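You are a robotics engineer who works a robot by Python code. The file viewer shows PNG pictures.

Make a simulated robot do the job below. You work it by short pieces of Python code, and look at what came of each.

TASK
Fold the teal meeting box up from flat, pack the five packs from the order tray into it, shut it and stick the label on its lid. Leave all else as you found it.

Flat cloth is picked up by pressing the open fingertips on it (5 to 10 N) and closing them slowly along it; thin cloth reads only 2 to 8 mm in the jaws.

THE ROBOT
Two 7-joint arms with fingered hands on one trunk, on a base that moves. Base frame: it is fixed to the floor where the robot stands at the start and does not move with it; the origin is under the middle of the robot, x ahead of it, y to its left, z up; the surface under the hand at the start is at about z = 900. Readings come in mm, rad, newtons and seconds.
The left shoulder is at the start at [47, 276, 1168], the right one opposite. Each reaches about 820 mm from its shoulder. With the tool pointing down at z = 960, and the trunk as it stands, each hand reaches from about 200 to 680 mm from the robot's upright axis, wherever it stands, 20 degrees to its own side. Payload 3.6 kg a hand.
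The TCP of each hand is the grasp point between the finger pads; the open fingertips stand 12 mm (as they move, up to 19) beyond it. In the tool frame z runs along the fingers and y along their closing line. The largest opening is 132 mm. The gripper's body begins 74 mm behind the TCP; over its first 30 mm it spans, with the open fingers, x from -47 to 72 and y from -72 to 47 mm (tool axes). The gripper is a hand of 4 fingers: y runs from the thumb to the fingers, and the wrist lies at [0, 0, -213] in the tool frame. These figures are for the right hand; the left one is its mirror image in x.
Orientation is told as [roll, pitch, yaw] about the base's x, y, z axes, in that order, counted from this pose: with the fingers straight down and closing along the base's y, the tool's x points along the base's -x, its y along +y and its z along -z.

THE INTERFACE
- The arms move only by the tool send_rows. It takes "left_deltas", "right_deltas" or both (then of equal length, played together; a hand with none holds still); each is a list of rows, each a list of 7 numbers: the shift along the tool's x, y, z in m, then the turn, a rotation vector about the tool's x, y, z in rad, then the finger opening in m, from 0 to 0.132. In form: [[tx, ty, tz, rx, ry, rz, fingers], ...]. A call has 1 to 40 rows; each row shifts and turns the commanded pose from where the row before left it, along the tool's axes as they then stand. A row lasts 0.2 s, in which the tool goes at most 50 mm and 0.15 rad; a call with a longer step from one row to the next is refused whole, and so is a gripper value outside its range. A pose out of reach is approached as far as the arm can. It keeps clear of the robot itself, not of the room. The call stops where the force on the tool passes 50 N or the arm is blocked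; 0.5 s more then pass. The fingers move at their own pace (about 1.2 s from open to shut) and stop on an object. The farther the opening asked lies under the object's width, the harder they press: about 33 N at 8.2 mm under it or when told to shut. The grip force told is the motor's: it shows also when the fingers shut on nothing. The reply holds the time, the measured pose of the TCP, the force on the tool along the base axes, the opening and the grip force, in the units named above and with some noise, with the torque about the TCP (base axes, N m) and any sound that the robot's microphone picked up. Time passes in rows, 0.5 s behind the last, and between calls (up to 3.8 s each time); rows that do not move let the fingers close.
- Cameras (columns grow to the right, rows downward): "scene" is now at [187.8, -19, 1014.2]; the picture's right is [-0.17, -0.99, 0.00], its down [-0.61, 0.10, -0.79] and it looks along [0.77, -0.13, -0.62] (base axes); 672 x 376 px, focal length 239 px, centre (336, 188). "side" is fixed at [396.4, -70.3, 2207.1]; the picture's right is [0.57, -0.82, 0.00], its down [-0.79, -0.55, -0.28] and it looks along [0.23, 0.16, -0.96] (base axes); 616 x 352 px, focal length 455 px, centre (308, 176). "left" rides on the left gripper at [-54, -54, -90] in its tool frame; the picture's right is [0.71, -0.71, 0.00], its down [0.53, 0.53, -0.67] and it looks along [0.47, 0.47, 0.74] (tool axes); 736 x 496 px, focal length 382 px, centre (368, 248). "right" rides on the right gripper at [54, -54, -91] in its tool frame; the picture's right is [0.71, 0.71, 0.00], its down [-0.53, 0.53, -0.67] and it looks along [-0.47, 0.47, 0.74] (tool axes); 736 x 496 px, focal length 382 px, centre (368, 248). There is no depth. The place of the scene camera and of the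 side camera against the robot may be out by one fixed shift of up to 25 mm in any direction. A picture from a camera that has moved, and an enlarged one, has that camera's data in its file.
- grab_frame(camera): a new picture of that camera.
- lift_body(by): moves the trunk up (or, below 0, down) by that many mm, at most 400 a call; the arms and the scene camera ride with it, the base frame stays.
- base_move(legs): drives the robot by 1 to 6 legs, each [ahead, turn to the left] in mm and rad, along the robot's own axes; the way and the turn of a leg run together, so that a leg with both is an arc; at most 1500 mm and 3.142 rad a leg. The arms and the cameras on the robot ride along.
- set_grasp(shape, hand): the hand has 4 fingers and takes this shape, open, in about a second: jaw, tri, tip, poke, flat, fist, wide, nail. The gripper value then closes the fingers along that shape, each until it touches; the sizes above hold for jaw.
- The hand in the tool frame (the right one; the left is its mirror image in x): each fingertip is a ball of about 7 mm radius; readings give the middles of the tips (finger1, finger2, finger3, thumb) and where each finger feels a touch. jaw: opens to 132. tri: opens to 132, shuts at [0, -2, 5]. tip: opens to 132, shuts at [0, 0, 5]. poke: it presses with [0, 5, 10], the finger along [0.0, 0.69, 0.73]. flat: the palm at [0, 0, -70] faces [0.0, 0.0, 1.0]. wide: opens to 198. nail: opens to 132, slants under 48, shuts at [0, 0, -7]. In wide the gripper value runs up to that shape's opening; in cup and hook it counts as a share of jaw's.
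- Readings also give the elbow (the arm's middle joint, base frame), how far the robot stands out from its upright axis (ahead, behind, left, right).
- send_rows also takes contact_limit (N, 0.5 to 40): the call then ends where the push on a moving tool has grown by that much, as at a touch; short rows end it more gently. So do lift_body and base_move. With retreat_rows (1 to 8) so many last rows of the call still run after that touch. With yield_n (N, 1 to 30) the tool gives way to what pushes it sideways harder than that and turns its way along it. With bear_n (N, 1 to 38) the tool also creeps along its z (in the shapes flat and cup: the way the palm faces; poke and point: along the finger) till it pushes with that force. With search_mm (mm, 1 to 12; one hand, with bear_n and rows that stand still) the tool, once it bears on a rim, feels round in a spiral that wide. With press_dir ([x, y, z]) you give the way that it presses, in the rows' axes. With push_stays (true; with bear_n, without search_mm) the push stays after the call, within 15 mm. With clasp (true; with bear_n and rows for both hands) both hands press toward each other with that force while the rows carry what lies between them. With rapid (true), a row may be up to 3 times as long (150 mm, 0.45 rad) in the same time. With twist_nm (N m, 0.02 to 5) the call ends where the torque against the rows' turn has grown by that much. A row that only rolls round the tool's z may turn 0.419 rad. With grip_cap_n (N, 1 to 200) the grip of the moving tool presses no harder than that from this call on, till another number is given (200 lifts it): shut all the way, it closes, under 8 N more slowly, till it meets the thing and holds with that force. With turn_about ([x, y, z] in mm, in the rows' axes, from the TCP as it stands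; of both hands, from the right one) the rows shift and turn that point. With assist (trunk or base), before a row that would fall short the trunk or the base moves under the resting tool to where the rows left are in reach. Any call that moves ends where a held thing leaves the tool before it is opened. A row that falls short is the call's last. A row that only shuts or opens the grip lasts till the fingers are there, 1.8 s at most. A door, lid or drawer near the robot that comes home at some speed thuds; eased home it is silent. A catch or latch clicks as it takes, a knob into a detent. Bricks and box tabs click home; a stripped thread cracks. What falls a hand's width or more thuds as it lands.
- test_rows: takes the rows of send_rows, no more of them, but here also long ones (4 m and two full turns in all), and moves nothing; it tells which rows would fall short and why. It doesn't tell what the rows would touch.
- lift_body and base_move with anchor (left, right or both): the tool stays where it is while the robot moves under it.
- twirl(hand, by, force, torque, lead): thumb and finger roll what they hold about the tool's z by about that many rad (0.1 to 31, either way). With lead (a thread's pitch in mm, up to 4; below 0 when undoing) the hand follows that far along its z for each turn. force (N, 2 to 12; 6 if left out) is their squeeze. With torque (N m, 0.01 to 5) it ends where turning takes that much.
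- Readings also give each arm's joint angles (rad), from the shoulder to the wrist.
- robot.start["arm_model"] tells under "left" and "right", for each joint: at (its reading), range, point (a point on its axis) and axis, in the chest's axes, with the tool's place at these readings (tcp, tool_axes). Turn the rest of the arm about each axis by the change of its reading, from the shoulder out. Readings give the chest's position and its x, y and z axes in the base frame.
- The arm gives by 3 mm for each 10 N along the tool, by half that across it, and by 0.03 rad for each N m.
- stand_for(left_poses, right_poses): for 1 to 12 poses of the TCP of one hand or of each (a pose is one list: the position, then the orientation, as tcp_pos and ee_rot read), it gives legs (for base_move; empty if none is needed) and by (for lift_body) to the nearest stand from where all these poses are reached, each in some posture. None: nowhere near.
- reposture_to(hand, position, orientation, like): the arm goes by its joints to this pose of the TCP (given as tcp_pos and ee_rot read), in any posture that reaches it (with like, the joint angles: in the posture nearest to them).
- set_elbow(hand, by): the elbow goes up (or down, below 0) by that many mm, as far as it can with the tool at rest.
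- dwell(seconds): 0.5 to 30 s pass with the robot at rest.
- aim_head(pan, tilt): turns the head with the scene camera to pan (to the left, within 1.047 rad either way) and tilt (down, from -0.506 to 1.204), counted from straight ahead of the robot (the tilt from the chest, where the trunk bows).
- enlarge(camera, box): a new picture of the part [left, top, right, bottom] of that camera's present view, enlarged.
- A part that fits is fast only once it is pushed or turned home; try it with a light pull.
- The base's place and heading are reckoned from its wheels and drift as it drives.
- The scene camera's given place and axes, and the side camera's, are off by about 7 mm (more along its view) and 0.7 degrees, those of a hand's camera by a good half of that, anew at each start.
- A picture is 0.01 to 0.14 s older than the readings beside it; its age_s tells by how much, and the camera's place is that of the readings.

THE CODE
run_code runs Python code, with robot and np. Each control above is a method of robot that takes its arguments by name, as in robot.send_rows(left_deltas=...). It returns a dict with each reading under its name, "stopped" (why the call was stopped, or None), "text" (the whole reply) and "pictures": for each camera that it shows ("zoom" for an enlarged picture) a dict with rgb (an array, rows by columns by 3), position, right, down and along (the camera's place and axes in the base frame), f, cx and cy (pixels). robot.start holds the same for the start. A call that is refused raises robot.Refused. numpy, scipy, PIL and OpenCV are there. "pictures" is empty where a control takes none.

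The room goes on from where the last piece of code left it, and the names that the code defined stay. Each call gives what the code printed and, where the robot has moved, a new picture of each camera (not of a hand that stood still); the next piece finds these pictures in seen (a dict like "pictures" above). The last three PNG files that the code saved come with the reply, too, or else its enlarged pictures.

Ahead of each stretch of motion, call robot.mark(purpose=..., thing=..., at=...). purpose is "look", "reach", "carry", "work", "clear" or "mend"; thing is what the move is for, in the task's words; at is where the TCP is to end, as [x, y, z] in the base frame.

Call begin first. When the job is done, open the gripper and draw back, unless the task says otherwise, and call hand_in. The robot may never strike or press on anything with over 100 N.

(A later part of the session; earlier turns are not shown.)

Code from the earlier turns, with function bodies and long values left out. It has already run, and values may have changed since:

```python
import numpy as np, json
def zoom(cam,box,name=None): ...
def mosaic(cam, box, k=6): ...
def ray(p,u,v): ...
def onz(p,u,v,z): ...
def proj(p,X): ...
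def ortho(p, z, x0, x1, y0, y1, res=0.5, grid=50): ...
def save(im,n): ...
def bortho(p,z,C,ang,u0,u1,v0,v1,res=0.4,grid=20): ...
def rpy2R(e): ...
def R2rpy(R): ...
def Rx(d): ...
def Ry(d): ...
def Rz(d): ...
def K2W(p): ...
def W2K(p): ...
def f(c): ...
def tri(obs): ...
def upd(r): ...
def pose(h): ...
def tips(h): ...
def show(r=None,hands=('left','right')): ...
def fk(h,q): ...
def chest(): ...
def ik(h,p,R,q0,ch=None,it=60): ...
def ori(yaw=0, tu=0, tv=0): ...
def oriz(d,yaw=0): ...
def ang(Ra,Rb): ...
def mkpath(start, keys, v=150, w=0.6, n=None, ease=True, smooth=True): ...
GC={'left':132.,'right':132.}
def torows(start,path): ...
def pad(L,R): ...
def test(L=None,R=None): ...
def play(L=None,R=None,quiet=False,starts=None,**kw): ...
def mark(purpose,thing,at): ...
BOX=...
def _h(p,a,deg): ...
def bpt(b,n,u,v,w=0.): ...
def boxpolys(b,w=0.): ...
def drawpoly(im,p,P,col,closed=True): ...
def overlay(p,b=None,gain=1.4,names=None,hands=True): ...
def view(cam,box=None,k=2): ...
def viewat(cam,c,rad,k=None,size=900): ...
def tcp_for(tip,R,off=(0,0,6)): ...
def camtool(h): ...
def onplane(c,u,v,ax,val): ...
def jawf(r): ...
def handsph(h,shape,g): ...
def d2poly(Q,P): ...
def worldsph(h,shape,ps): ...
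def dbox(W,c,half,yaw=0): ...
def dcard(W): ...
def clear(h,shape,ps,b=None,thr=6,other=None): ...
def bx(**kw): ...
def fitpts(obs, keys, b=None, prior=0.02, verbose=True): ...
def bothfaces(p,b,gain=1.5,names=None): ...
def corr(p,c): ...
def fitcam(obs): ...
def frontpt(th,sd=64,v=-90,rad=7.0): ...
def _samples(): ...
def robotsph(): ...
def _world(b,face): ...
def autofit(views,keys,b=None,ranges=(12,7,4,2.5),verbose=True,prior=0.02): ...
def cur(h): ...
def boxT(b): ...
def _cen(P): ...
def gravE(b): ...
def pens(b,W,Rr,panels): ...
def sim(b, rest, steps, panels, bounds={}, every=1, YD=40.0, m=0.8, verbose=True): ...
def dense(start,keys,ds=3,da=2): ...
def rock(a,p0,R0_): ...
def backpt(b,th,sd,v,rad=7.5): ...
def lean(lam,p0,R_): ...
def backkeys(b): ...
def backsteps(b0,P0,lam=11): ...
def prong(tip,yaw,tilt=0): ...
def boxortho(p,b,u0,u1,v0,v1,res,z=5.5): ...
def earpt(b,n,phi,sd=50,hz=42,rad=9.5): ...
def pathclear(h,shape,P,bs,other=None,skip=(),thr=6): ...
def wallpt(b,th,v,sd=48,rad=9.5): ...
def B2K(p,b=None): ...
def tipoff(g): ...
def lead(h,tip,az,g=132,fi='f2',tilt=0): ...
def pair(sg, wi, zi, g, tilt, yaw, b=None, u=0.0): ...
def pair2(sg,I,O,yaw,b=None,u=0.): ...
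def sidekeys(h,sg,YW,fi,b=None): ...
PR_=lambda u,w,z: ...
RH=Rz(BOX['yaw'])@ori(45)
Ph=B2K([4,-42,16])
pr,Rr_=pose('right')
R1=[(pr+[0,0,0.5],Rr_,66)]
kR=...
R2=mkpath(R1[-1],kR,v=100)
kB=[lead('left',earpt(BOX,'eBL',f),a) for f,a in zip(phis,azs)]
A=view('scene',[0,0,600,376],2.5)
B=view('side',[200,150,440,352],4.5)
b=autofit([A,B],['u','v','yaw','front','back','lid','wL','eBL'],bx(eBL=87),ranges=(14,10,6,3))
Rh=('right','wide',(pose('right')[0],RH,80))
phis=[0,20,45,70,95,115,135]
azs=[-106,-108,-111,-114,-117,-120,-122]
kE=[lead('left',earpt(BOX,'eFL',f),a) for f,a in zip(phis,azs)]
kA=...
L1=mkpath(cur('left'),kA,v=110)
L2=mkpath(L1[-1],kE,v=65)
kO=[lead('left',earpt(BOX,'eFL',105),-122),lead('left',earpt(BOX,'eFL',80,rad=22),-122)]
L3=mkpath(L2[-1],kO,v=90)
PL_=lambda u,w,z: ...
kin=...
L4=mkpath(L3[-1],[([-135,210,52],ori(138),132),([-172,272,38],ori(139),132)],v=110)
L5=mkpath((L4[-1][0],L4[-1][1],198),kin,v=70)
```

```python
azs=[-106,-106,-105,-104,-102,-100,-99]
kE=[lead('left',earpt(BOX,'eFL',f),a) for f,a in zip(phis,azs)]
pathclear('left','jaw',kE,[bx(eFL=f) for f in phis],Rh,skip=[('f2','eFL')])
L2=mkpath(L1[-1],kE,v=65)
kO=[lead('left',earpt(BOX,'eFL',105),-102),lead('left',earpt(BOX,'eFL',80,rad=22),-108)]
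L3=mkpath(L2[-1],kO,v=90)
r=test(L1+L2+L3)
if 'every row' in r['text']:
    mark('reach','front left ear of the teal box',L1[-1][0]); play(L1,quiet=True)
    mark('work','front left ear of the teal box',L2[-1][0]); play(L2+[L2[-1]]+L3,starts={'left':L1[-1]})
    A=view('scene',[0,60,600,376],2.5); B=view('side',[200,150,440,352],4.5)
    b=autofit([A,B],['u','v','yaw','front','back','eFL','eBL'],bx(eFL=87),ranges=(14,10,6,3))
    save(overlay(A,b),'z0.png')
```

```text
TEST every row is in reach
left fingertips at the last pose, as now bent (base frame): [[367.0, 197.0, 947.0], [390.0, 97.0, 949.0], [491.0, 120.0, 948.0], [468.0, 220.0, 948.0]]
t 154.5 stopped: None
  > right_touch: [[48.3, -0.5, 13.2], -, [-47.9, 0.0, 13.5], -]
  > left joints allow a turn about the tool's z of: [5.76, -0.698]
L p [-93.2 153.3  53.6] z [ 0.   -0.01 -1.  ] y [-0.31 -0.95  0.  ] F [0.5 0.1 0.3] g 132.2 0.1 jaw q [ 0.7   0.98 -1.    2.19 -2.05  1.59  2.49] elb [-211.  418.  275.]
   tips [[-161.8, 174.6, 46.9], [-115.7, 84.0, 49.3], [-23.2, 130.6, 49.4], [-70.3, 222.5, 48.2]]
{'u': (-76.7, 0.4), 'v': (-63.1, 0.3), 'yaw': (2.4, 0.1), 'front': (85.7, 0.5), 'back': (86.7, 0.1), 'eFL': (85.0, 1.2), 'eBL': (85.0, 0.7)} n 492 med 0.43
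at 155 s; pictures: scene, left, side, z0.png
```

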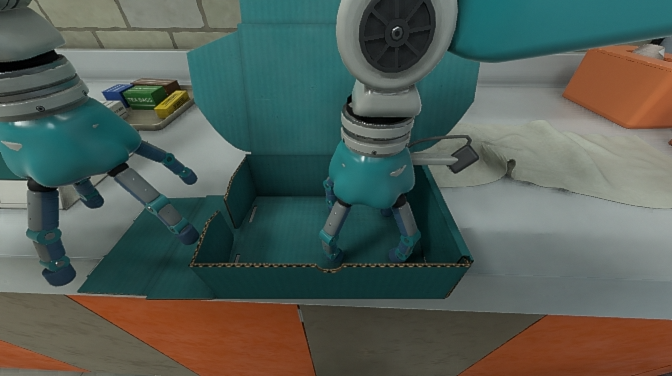

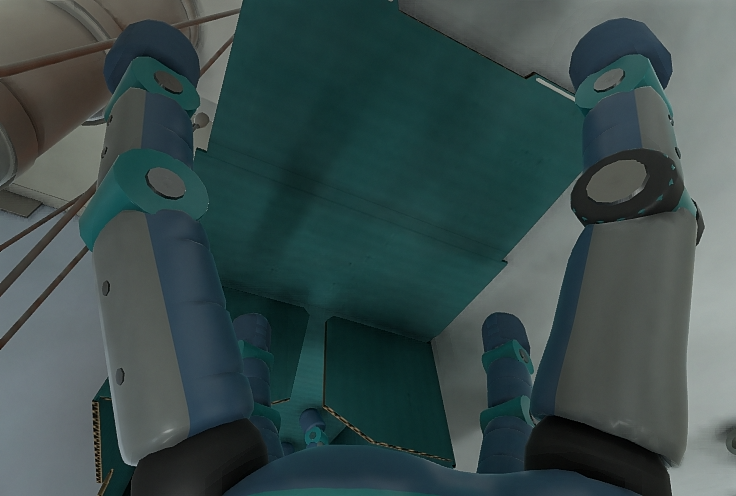

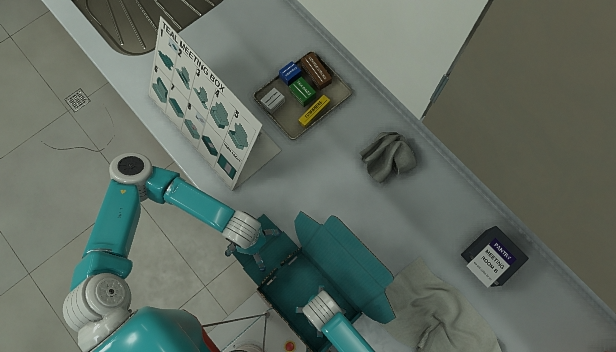

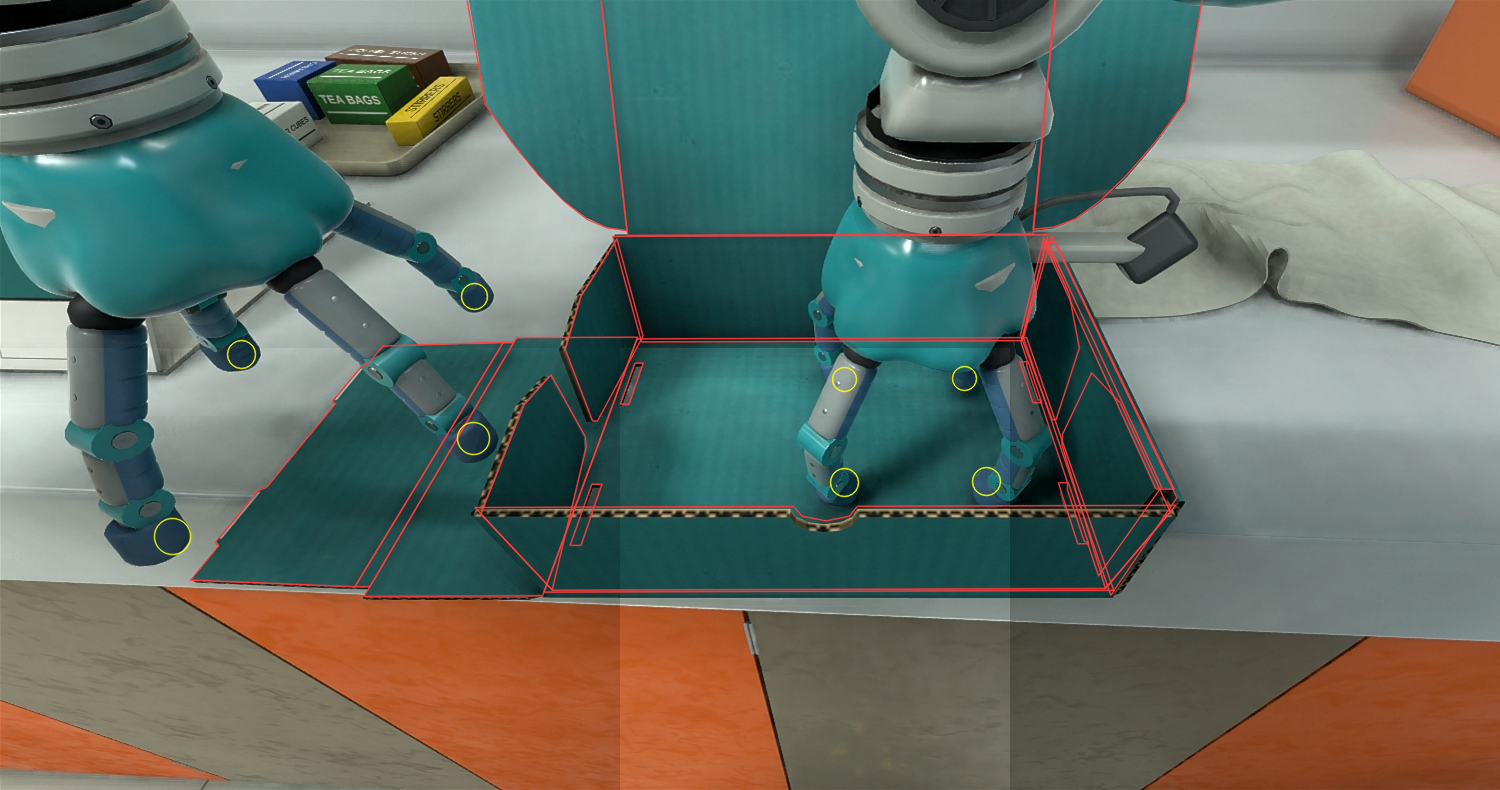

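```python
BOX.update(b)
kin=[lead('left',PL_(-122,166,40),-41,198,'f3'),lead('left',PL_(-134,170,12),-41,198,'f3'),lead('left',PL_(-137,165,-17),-40,198,'f3'),lead('left',PL_(-139,138,-31),-39,198,'f3')]
k1=[lead('left',PL_(-136,132,-6),-39,198,'f3'),lead('left',PL_(-133,124,18),-39,198,'f3'),lead('left',PL_(-100,112,34),-40,192,'f3'),lead('left',PL_(-62,96,48),-44,182,'f3'),
    lead('left',PL_(-42,88,56),-47,172,'f3'),lead('left',PL_(-26,78,63),-47,162,'f3')]
k2=[pair(1,58,74,150,3,135),pair(1,36,86,144,6,135),pair(1,10,100,136,10,135),pair(1,-18,110,128,15,135),pair(1,-44,103,112,20,135),pair2(1,(-56,85),(15,64),135)]
k3=[pair2(1,(-58,58),(10,51),135),pair2(1,(-51,35),(9.5,34),135),pair2(1,(-39,21),(9.5,21),135)]
D=dense(kin[-2],kin[-1:]+k1+k2+k3,ds=2.5)
b,rest,log=sim(bx(sL=0.2),dict(sL=0,pL=0,iL=0),[({},[('left','wide',q),Rh]) for q in D],['sL','pL','iL'],bounds=dict(sL=(0,90),pL=(-20,100),iL=(-20,100)),every=10)
for i in range(0,len(D),4):
    c=[x for x in clear('left','wide',D[i],dict(log[i],eFL=90,eBL=90),other=Rh,thr=4) if x[1] not in('sL','pL','iL')]
    if c: print(i,c)
L4=mkpath(cur('left'),[([-130,215,52],ori(148),132),([-172,272,38],ori(139),132)],v=110)
L5=mkpath((L4[-1][0],L4[-1][1],198),kin,v=70)
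L6=mkpath(L5[-1],k1+k2+k3,v=60)
r=test([(p,R,min(g,132)) for p,R,g in L4+L5+L6])
if 'every row' in r['text']:
    mark('reach','left side of the teal box',L5[-1][0])
    play(L4,quiet=True)
    upd(robot.set_grasp(shape='wide',hand='left')); GC['left']=198
    play(mkpath(cur('left'),kin,v=70))
    A=view('scene',[0,180,300,376],4); save(overlay(A),'z0.png')
```

```text
0 {'sL': (0, 0), 'pL': (0, 0), 'iL': (0, 0)} []
10 {'sL': (0, 0), 'pL': (0, 0), 'iL': (0, 0)} []
20 {'sL': (8, 0), 'pL': (2, 0), 'iL': (2, 0)} [('Lf3m', 'iL', 0.5)]
30 {'sL': (16, 0), 'pL': (5, 0), 'iL': (4, 0)} [('Lf3m', 'iL', 0.6)]
40 {'sL': (19, 0), 'pL': (7, 0), 'iL': (6, 0)} [('Lf3p', 'iL', 0.6)]
50 {'sL': (22, 0), 'pL': (9, 0), 'iL': (8, 0)} [('Lf3p', 'iL', 0.7)]
60 {'sL': (25, 0), 'pL': (11, 0), 'iL': (10, 0)} [('Lf3m', 'iL', 0.7)]
70 {'sL': (29, 0), 'pL': (13, 0), 'iL': (11, 0)} [('Lf3m', 'iL', 0.8)]
80 {'sL': (32, 0), 'pL': (15, 0), 'iL': (13, 0)} [('Lf3m', 'iL', 0.9)]
90 {'sL': (39, 0), 'pL': (16, 0), 'iL': (14, 0)} [('Lf3d', 'iL', 1.3)]
100 {'sL': (48, 0), 'pL': (17, 0), 'iL': (14, 0)} [('Lf3d', 'iL', 1.6)]
110 {'sL': (62, 4), 'pL': (17, 0), 'iL': (14, 0)} [('Lf2T', 'iL', 1.1), ('Lf3T', 'iL', 1.1)]
120 {'sL': (75, 17), 'pL': (17, 0), 'iL': (14, 0)} [('Lf2T', 'iL', 1.0), ('Lf3T', 'iL', 1.0)]
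130 {'sL': (86, 28), 'pL': (18, 0), 'iL': (14, 0)} [('Lf2T', 'iL', 1.0), ('Lf3T', 'iL', 1.0)]
140 {'sL': (90, 32), 'pL': (26, 0), 'iL': (20, 0)} [('Lf2T', 'iL', 1.2), ('Lf3T', 'iL', 1.2)]
150 {'sL': (90, 32), 'pL': (37, 0), 'iL': (30, 0)} [('Lf2T', 'iL', 1.2), ('Lf3T', 'iL', 1.2)]
160 {'sL': (90, 32), 'pL': (48, 0), 'iL': (41, 0)} [('Lf2T', 'iL', 1.5), ('Lf3T', 'iL', 1.5)]
170 {'sL': (89, 32), 'pL': (63, 5), 'iL': (57, 0)} [('Lf1T', 'sL', 1.0), ('LthT', 'sL', 1.0), ('Lf2T', 'iL', 1.4), ('Lf3T', 'iL', 1.4)]
180 {'sL': (89, 32), 'pL': (80, 22), 'iL': (66, 8)} [('Lf1T', 'sL', 2.7), ('LthT', 'sL', 2.7), ('Lf2T', 'iL', 1.3), ('Lf3T', 'iL', 1.3)]
184 {'sL': (87, 32), 'pL': (86, 28), 'iL': (71, 13)} [('Lf1T', 'sL', 2.3), ('LthT', 'sL', 2.3), ('Lf2T', 'iL', 1.2), ('Lf3T', 'iL', 1.2)]
168 [('f1T', 'eFL', 3.8), ('thT', 'eBL', 3.8)]
172 [('f1T', 'eFL', 2.6), ('thT', 'eBL', 2.6)]
176 [('f1T', 'eFL', 2.5), ('thT', 'eBL', 2.5)]
180 [('f1T', 'eFL', 2.1), ('thT', 'eBL', 2.1)]
184 [('f1T', 'eFL', 2.6), ('thT', 'eBL', 2.6)]
TEST every row is in reach
left fingertips at the last pose, as now bent (base frame): [[373.0, 107.0, 920.0], [352.0, 6.0, 921.0], [453.0, -15.0, 920.0], [474.0, 86.0, 920.0]]
t 160.0 stopped: None
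  > right_touch: [[47.9, -1.7, 12.7], [-0.9, 48.0, 13.2], [-48.4, -1.9, 12.9], -]
  > left joints allow a turn about the tool's z of: [5.934, -1.92]
L p [-219.8  258.5  -48.2] z [-0.  0. -1.] y [-0.64 -0.77 -0.  ] F [ 0.6 -0.3 -1.3] g 195.8 0.1 wide q [ 0.23  1.3  -1.1   2.3  -2.4   1.18  2.03] elb [-343.  486.  295.]
   tips [[-300.1, 324.9, -31.5], [-285.5, 178.2, -31.0], [-139.0, 192.3, -30.6], [-153.0, 337.8, -30.7]]
at 160 s; pictures: scene, left, side, z0.png
```

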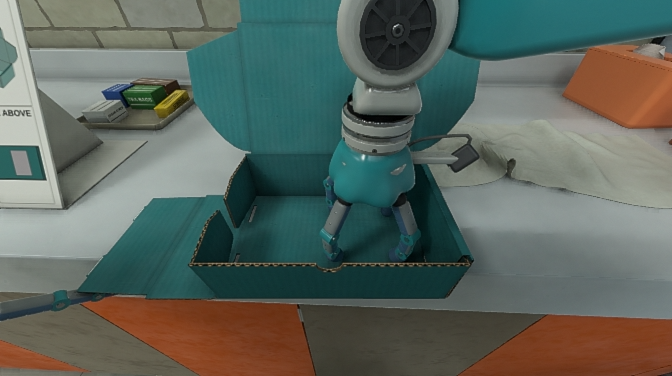

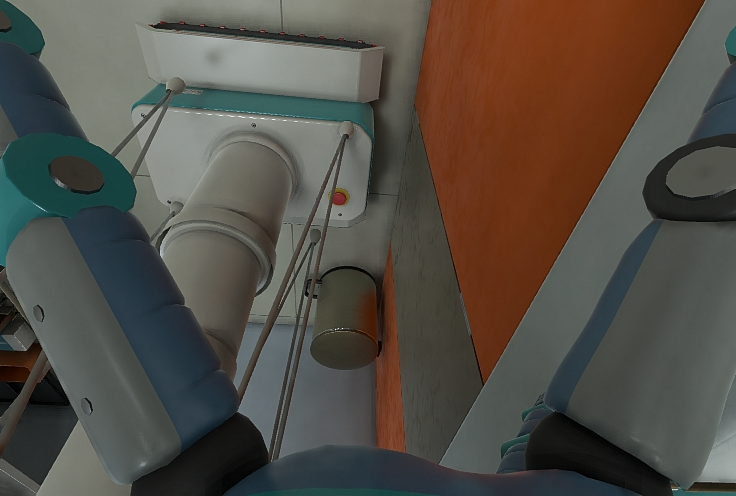

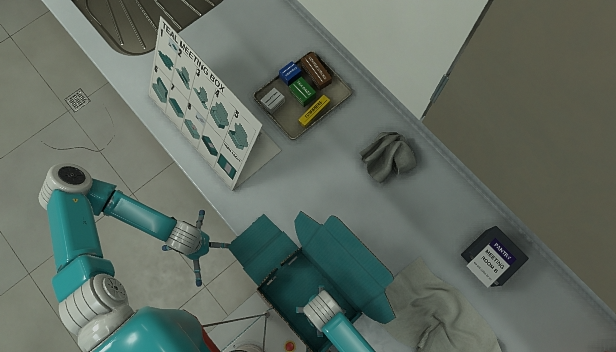

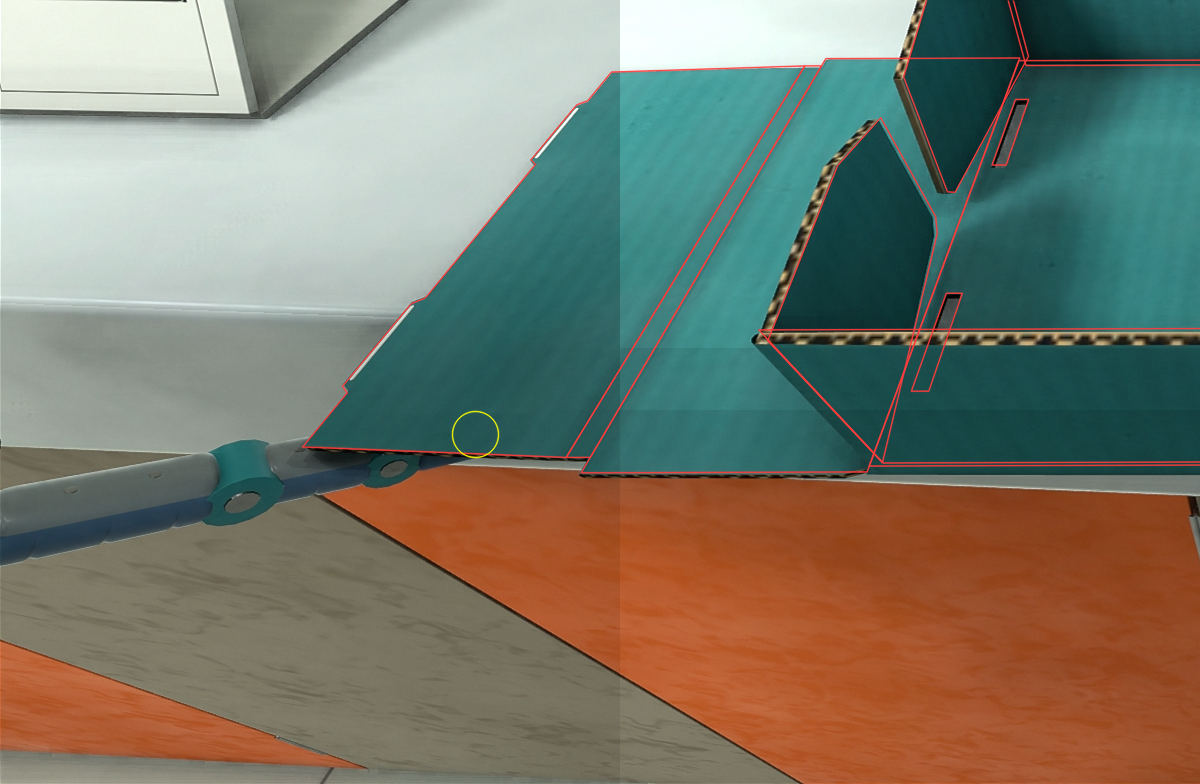

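```python
BASEPIC=view('left',None,2)
L6=mkpath(cur('left'),k1+k2,v=65)
mark('work','left side of the teal box',L6[-1][0])
play(L6)
A=view('scene',[100,100,400,340],4); B=view('side',[230,200,380,330],5)
b=autofit([A,B],['u','v','yaw','sL','iL'],bx(sL=89,pL=70,iL=22,eFL=90,eBL=90),ranges=(10,6,3))
save(overlay(A,b),'z0.png')
```

```text
t 166.5 stopped: None
  > left_touch: [-, -, [67.5, -3.5, 9.7], -]
  > right_touch: [[48.3, -1.1, 11.3], [0.6, 47.8, 13.3], [-47.9, -0.3, 12.8], -]
  > left joints allow a turn about the tool's z of: [5.411, -1.222]
L p [-79.1  37.7  80.7] z [ 0.02 -0.29 -0.96] y [-0.68 -0.71  0.2 ] F [-0.3 -1.3  2.3] g 94.9 0.1 wide q [ 0.77  0.78 -0.97  2.13 -2.    1.44  2.15] elb [-180.  370.  253.]
   tips [[-117.3, 68.8, 65.0], [-128.5, -14.1, 95.6], [-32.1, -4.0, 90.9], [-43.3, 73.6, 65.2]]
{'u': (-76.5, 0.3), 'v': (-62.5, 0.6), 'yaw': (2.4, 0.1), 'sL': (88.8, 0.6), 'iL': (23.2, 1.8)} n 242 med 0.37
at 167 s; pictures: scene, left, side, z0.png
```

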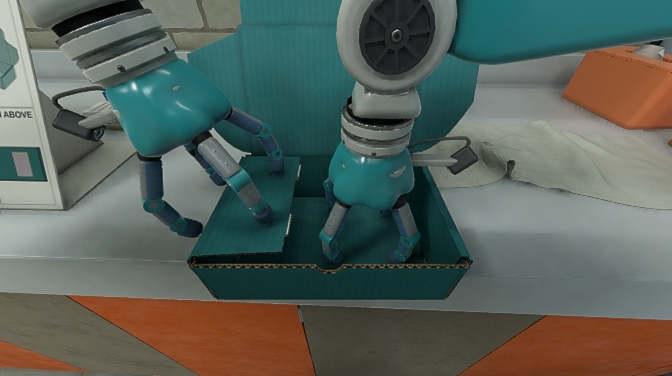

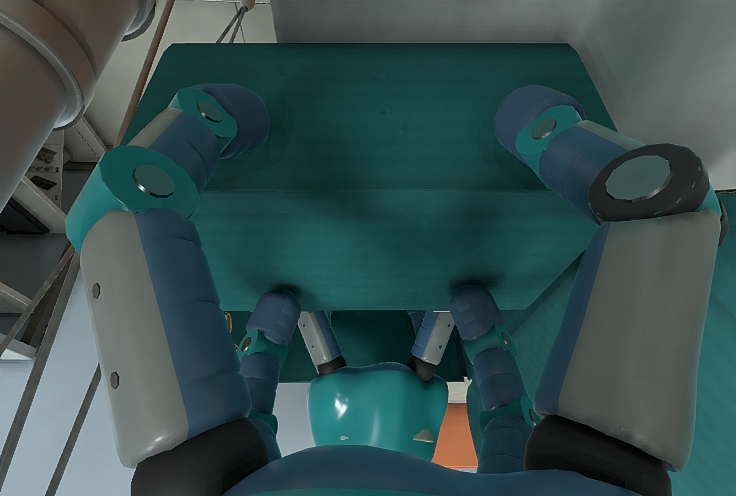

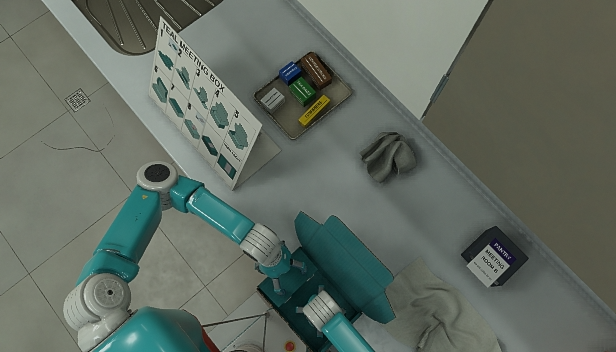

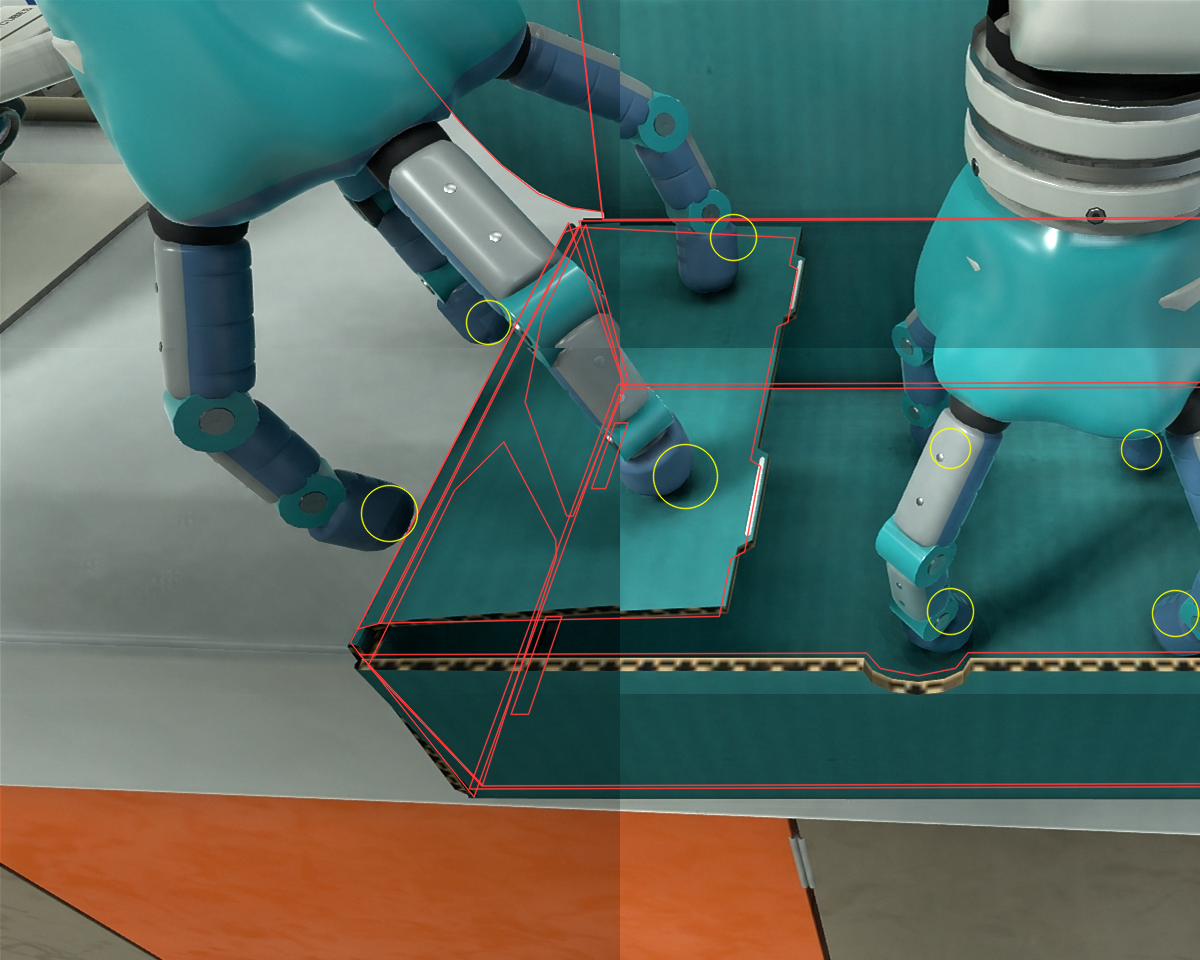

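```python
BOX.update(u=b['u'],v=b['v'],yaw=b['yaw'],eFL=90,eBL=90,sL=89)
k3=[pair2(1,(-55,59),(9.5,52),135),pair2(1,(-47,35),(9.5,34),135),pair2(1,(-37,22),(9.5,22),135)]
L7=mkpath(cur('left'),k3,v=32,w=0.3)
play(L7+[L7[-1]],grip_cap_n=14)
C_=view('right',[200,300,560,470],4); save(overlay(C_,False),'z1.png')
A=view('scene',[120,120,340,320],5); save(overlay(A,bx(pL=90,iL=64)),'z0.png')
```

```text
t 169.8 stopped: None
  > left_touch: [[-26.0, 4.4, 4.3], [-3.7, 33.3, 8.9], [32.8, -4.5, 9.0], [3.9, -24.9, 4.4]]
  > right_touch: [[48.0, -0.5, 12.5], -, [-47.9, -0.2, 12.1], -]
  > left joints allow a turn about the tool's z of: [5.585, -1.047]
L p [-80.8  41.   28.3] z [ 0. -0. -1.] y [-0.68 -0.74  0.  ] F [0.4 0.6 0.5] g 52.1 7.4 wide q [ 0.84  0.63 -1.16  1.98 -2.13  1.62  2.23] elb [-153.  326.  245.]
   tips [[-102.9, 60.3, 24.6], [-105.4, 14.2, 23.5], [-54.5, 16.5, 23.7], [-60.5, 62.1, 25.2]]
at 170 s; pictures: scene, left, side, z1.png, z0.png
```

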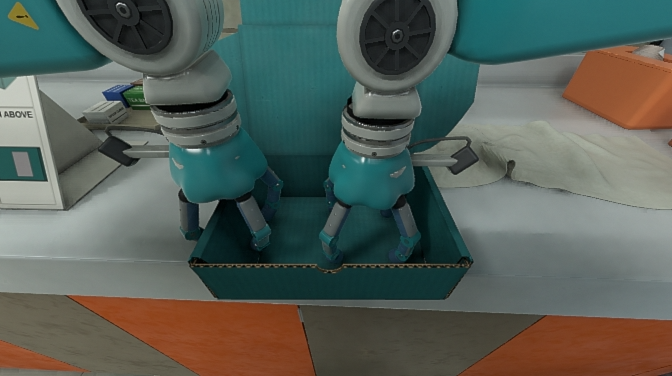

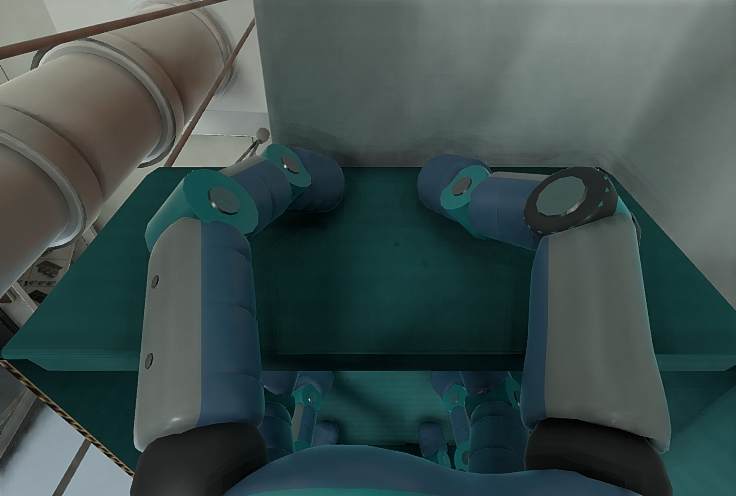

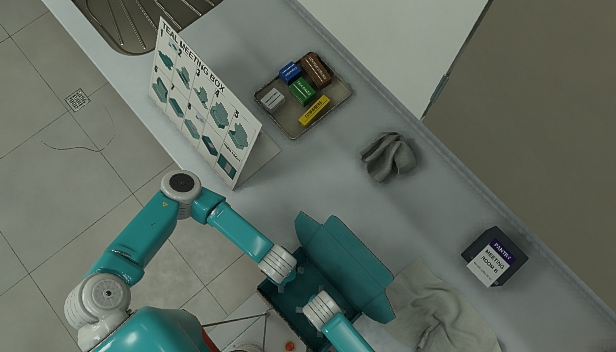

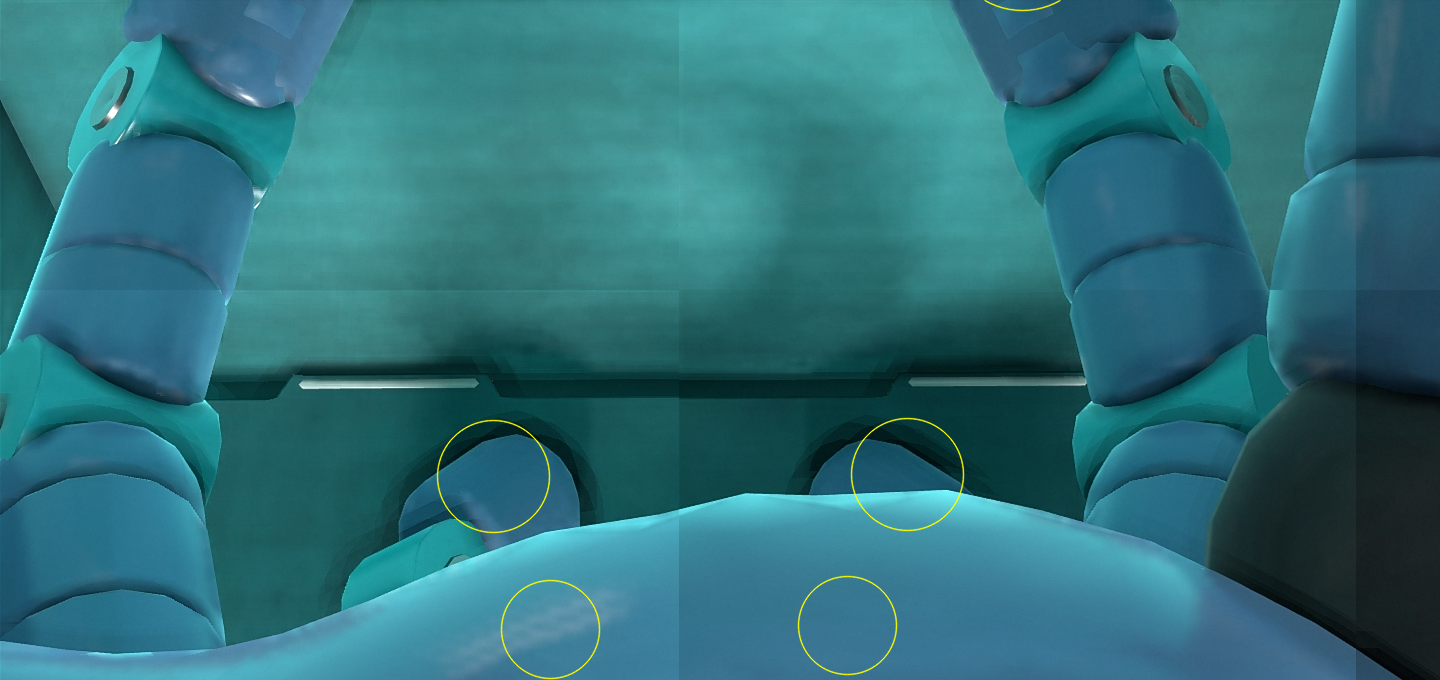

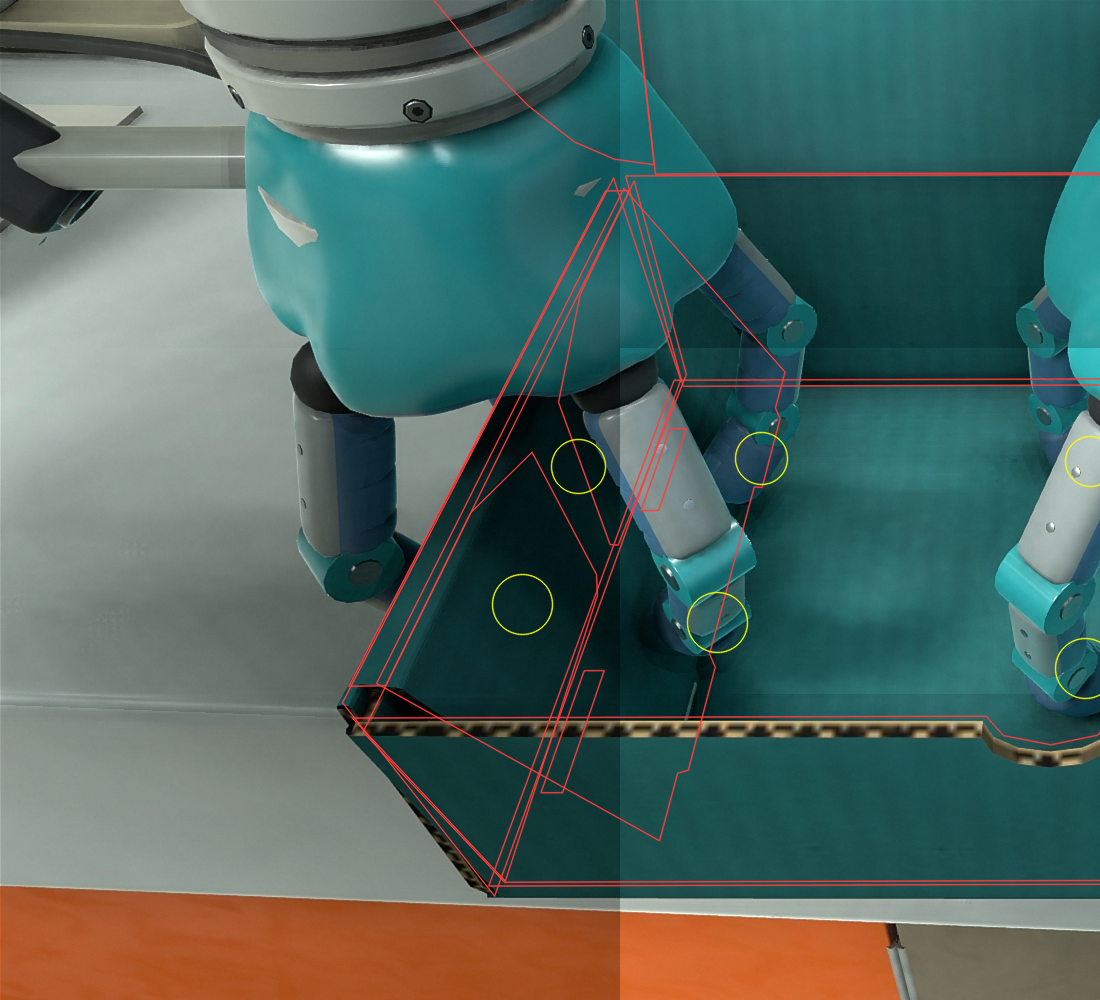

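```python
RY=Rz(BOX['yaw'])@ori(135)
Pc=lambda w,z:B2K([0,118.3+w,z])
L8=mkpath(cur('left'),[(Pc(-9,26),RY,22),(Pc(-5.5,26),RY,0)],n=5)
L9=mkpath(L8[-1],[(Pc(-4.5,26.5),Ry(20)@RY,0)],w=0.35)
play(L8+[L8[-1]]*2+L9,grip_cap_n=28)
C_=view('right',[260,380,500,460],6); save(overlay(C_,False,hands=False),'z1.png')
```

```text
t 173.4 stopped: None
  > left_touch: [[-12.1, 2.6, 6.1], [-4.4, 8.6, 4.9], [7.5, -3.0, 3.8], [1.7, -10.9, 0.8]]
  > right_touch: [[48.2, -1.7, 12.6], [0.7, 48.4, 13.5], [-47.4, -0.9, 12.5], -]
  > left joints allow a turn about the tool's z of: [4.887, -1.047]
L p [-79.8  50.   27.4] z [-0.32 -0.   -0.95] y [-0.64 -0.73  0.22] F [ 0.6 -1.9  2.9] g 30.2 28.1 wide q [ 0.87  0.58 -1.1   1.7  -1.8   1.69  2.02] elb [-145.  307.  246.]
   tips [[-90.1, 60.1, 27.7], [-86.7, 42.1, 29.7], [-71.0, 42.5, 27.1], [-71.8, 59.6, 24.0]]
at 173 s; pictures: scene, left, side, z1.png
```

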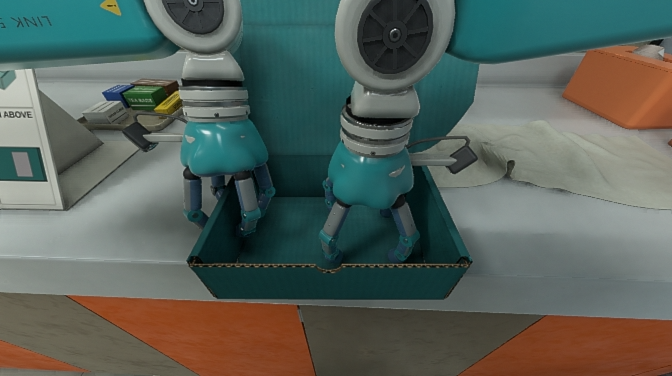

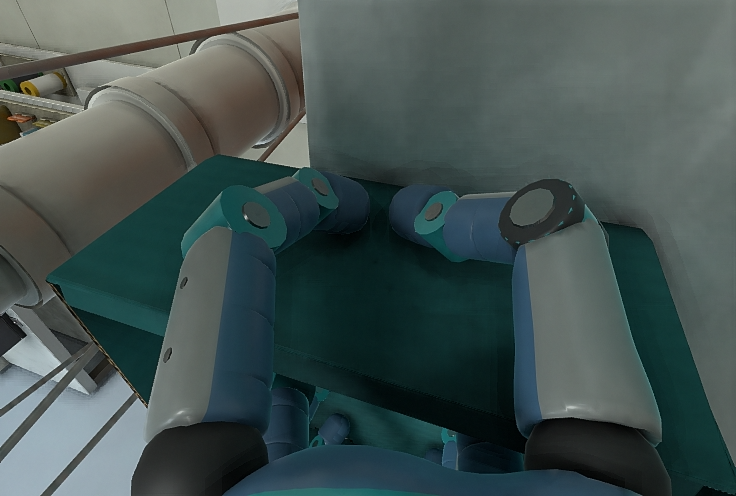

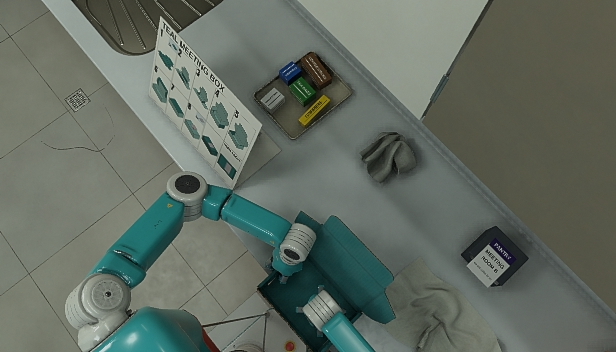

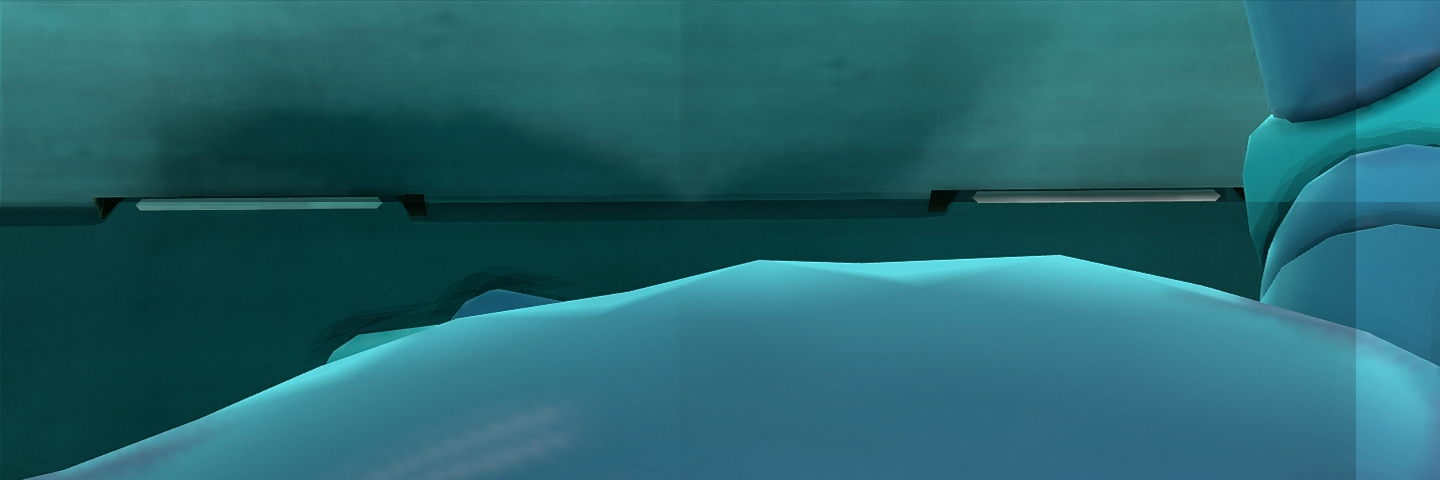

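```python
p,R,g=cur('left'); print(p,R2rpy(R),g); print(cur('right'))
pd=(R.T@np.array([0,0,-1.])).tolist()
mark('work','teal meeting box',p+[0,0,-5])
r=play([(p+[0,0,-1],R,0)]+[(p+[0,0,-2],R,0)]*5,bear_n=28,press_dir=pd,grip_cap_n=14)
print(r['text'])
```

```text
[-79.99  50.27  26.55] [ 0.24 -0.25  2.37] 0.0
(array([ -70.74, -102.28,    8.65]), array([[-0.68, -0.73,  0.  ],
       [-0.73,  0.68,  0.01],
       [-0.01,  0.  , -1.  ]]), 80.0)
t 174.8 stopped: None
  > left_touch: [[-10.4, 3.6, 4.3], [-3.8, 9.5, 3.7], [8.2, -3.7, 4.6], [3.5, -11.1, -0.6]]
  > right_touch: [[47.7, -1.1, 12.8], [0.4, 47.8, 13.2], [-47.7, -0.2, 12.8], -]
  > left joints allow a turn about the tool's z of: [4.887, -1.047]
  > heard: click, click
L p [-80.1  50.1  23.7] z [-0.33 -0.   -0.94] y [-0.64 -0.73  0.23] F [-1.7  3.7 25.2] g 31.8 13.9 wide q [ 0.87  0.58 -1.1   1.68 -1.8   1.69  2.  ] elb [-146.  306.  245.]
   tips [[-90.2, 59.8, 25.2], [-87.7, 41.4, 27.2], [-71.4, 42.0, 21.7], [-71.5, 60.0, 20.4]]
time_s: 174.8
left_tcp_pos: [418.2, 56.2, 923.7]
left_ee_rot: [0.235, -0.245, 2.12]
left_contact_force: [-0.8, 4.0, 25.2]
left_mean force: [-0.4, 2.46, 24.23]
left_wrist_torque: [0.01, -0.07, 0.06]
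left_grip_width: 31.8
left_grasp_force: 13.9
left_shape: wide
left_fingertips: [[-13.9, -0.3, 1.9], [-0.2, 12.1, -0.8], [12.0, -0.1, -1.0], [0.0, -13.5, 0.3]]
left_touch: [[-10.4, 3.6, 4.3], [-3.8, 9.5, 3.7], [8.2, -3.7, 4.6], [3.5, -11.1, -0.6]]
left_joint angles: [0.874, 0.578, -1.103, 1.684, -1.799, 1.686, 2.005]
left_elbow: [416.4, 320.6, 1144.9]
right_tcp_pos: [390.1, -94.5, 914.9]
right_ee_rot: [0.001, -0.006, 0.577]
right_contact_force: [-0.1, -4.3, 22.1]
right_mean force: [0.52, -4.26, 21.83]
right_still pressing with: 22
right_wrist_torque: [0.07, 0.15, 0.06]
right_grip_width: 79.8
right_grasp_force: 0.1
right_shape: wide
right_fingertips: [[46.4, 0.0, 4.7], [0.1, 47.0, 4.7], [-46.1, 0.5, 5.0], [0.1, -46.5, 5.4]]
right_touch: [[47.7, -1.1, 12.8], [0.4, 47.8, 13.2], [-47.7, -0.2, 12.8], -]
right_joint angles: [1.155, 0.337, -1.445, 1.663, 1.159, -1.401, -0.817]
right_elbow: [296.9, -363.5, 1187.3]
left joints allow a turn about the tool's z of: [4.887, -1.047]
trunk travel left (down, up): [-574.0, 101.0]
robot x, y, heading: [49.1, 5.9, -0.244]
stands out: [469.0, 255.0, 460.0, 364.0]
chest position: [49.9, 3.6, 1297.2]
chest axes: [[0.971, -0.2391, -0.0009], [0.2391, 0.971, 0.0004], [0.0007, -0.0006, 1.0]]
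head pan, tilt: [0.051, 0.719]
heard: click, click
at 175 s; pictures: scene, left, side
```

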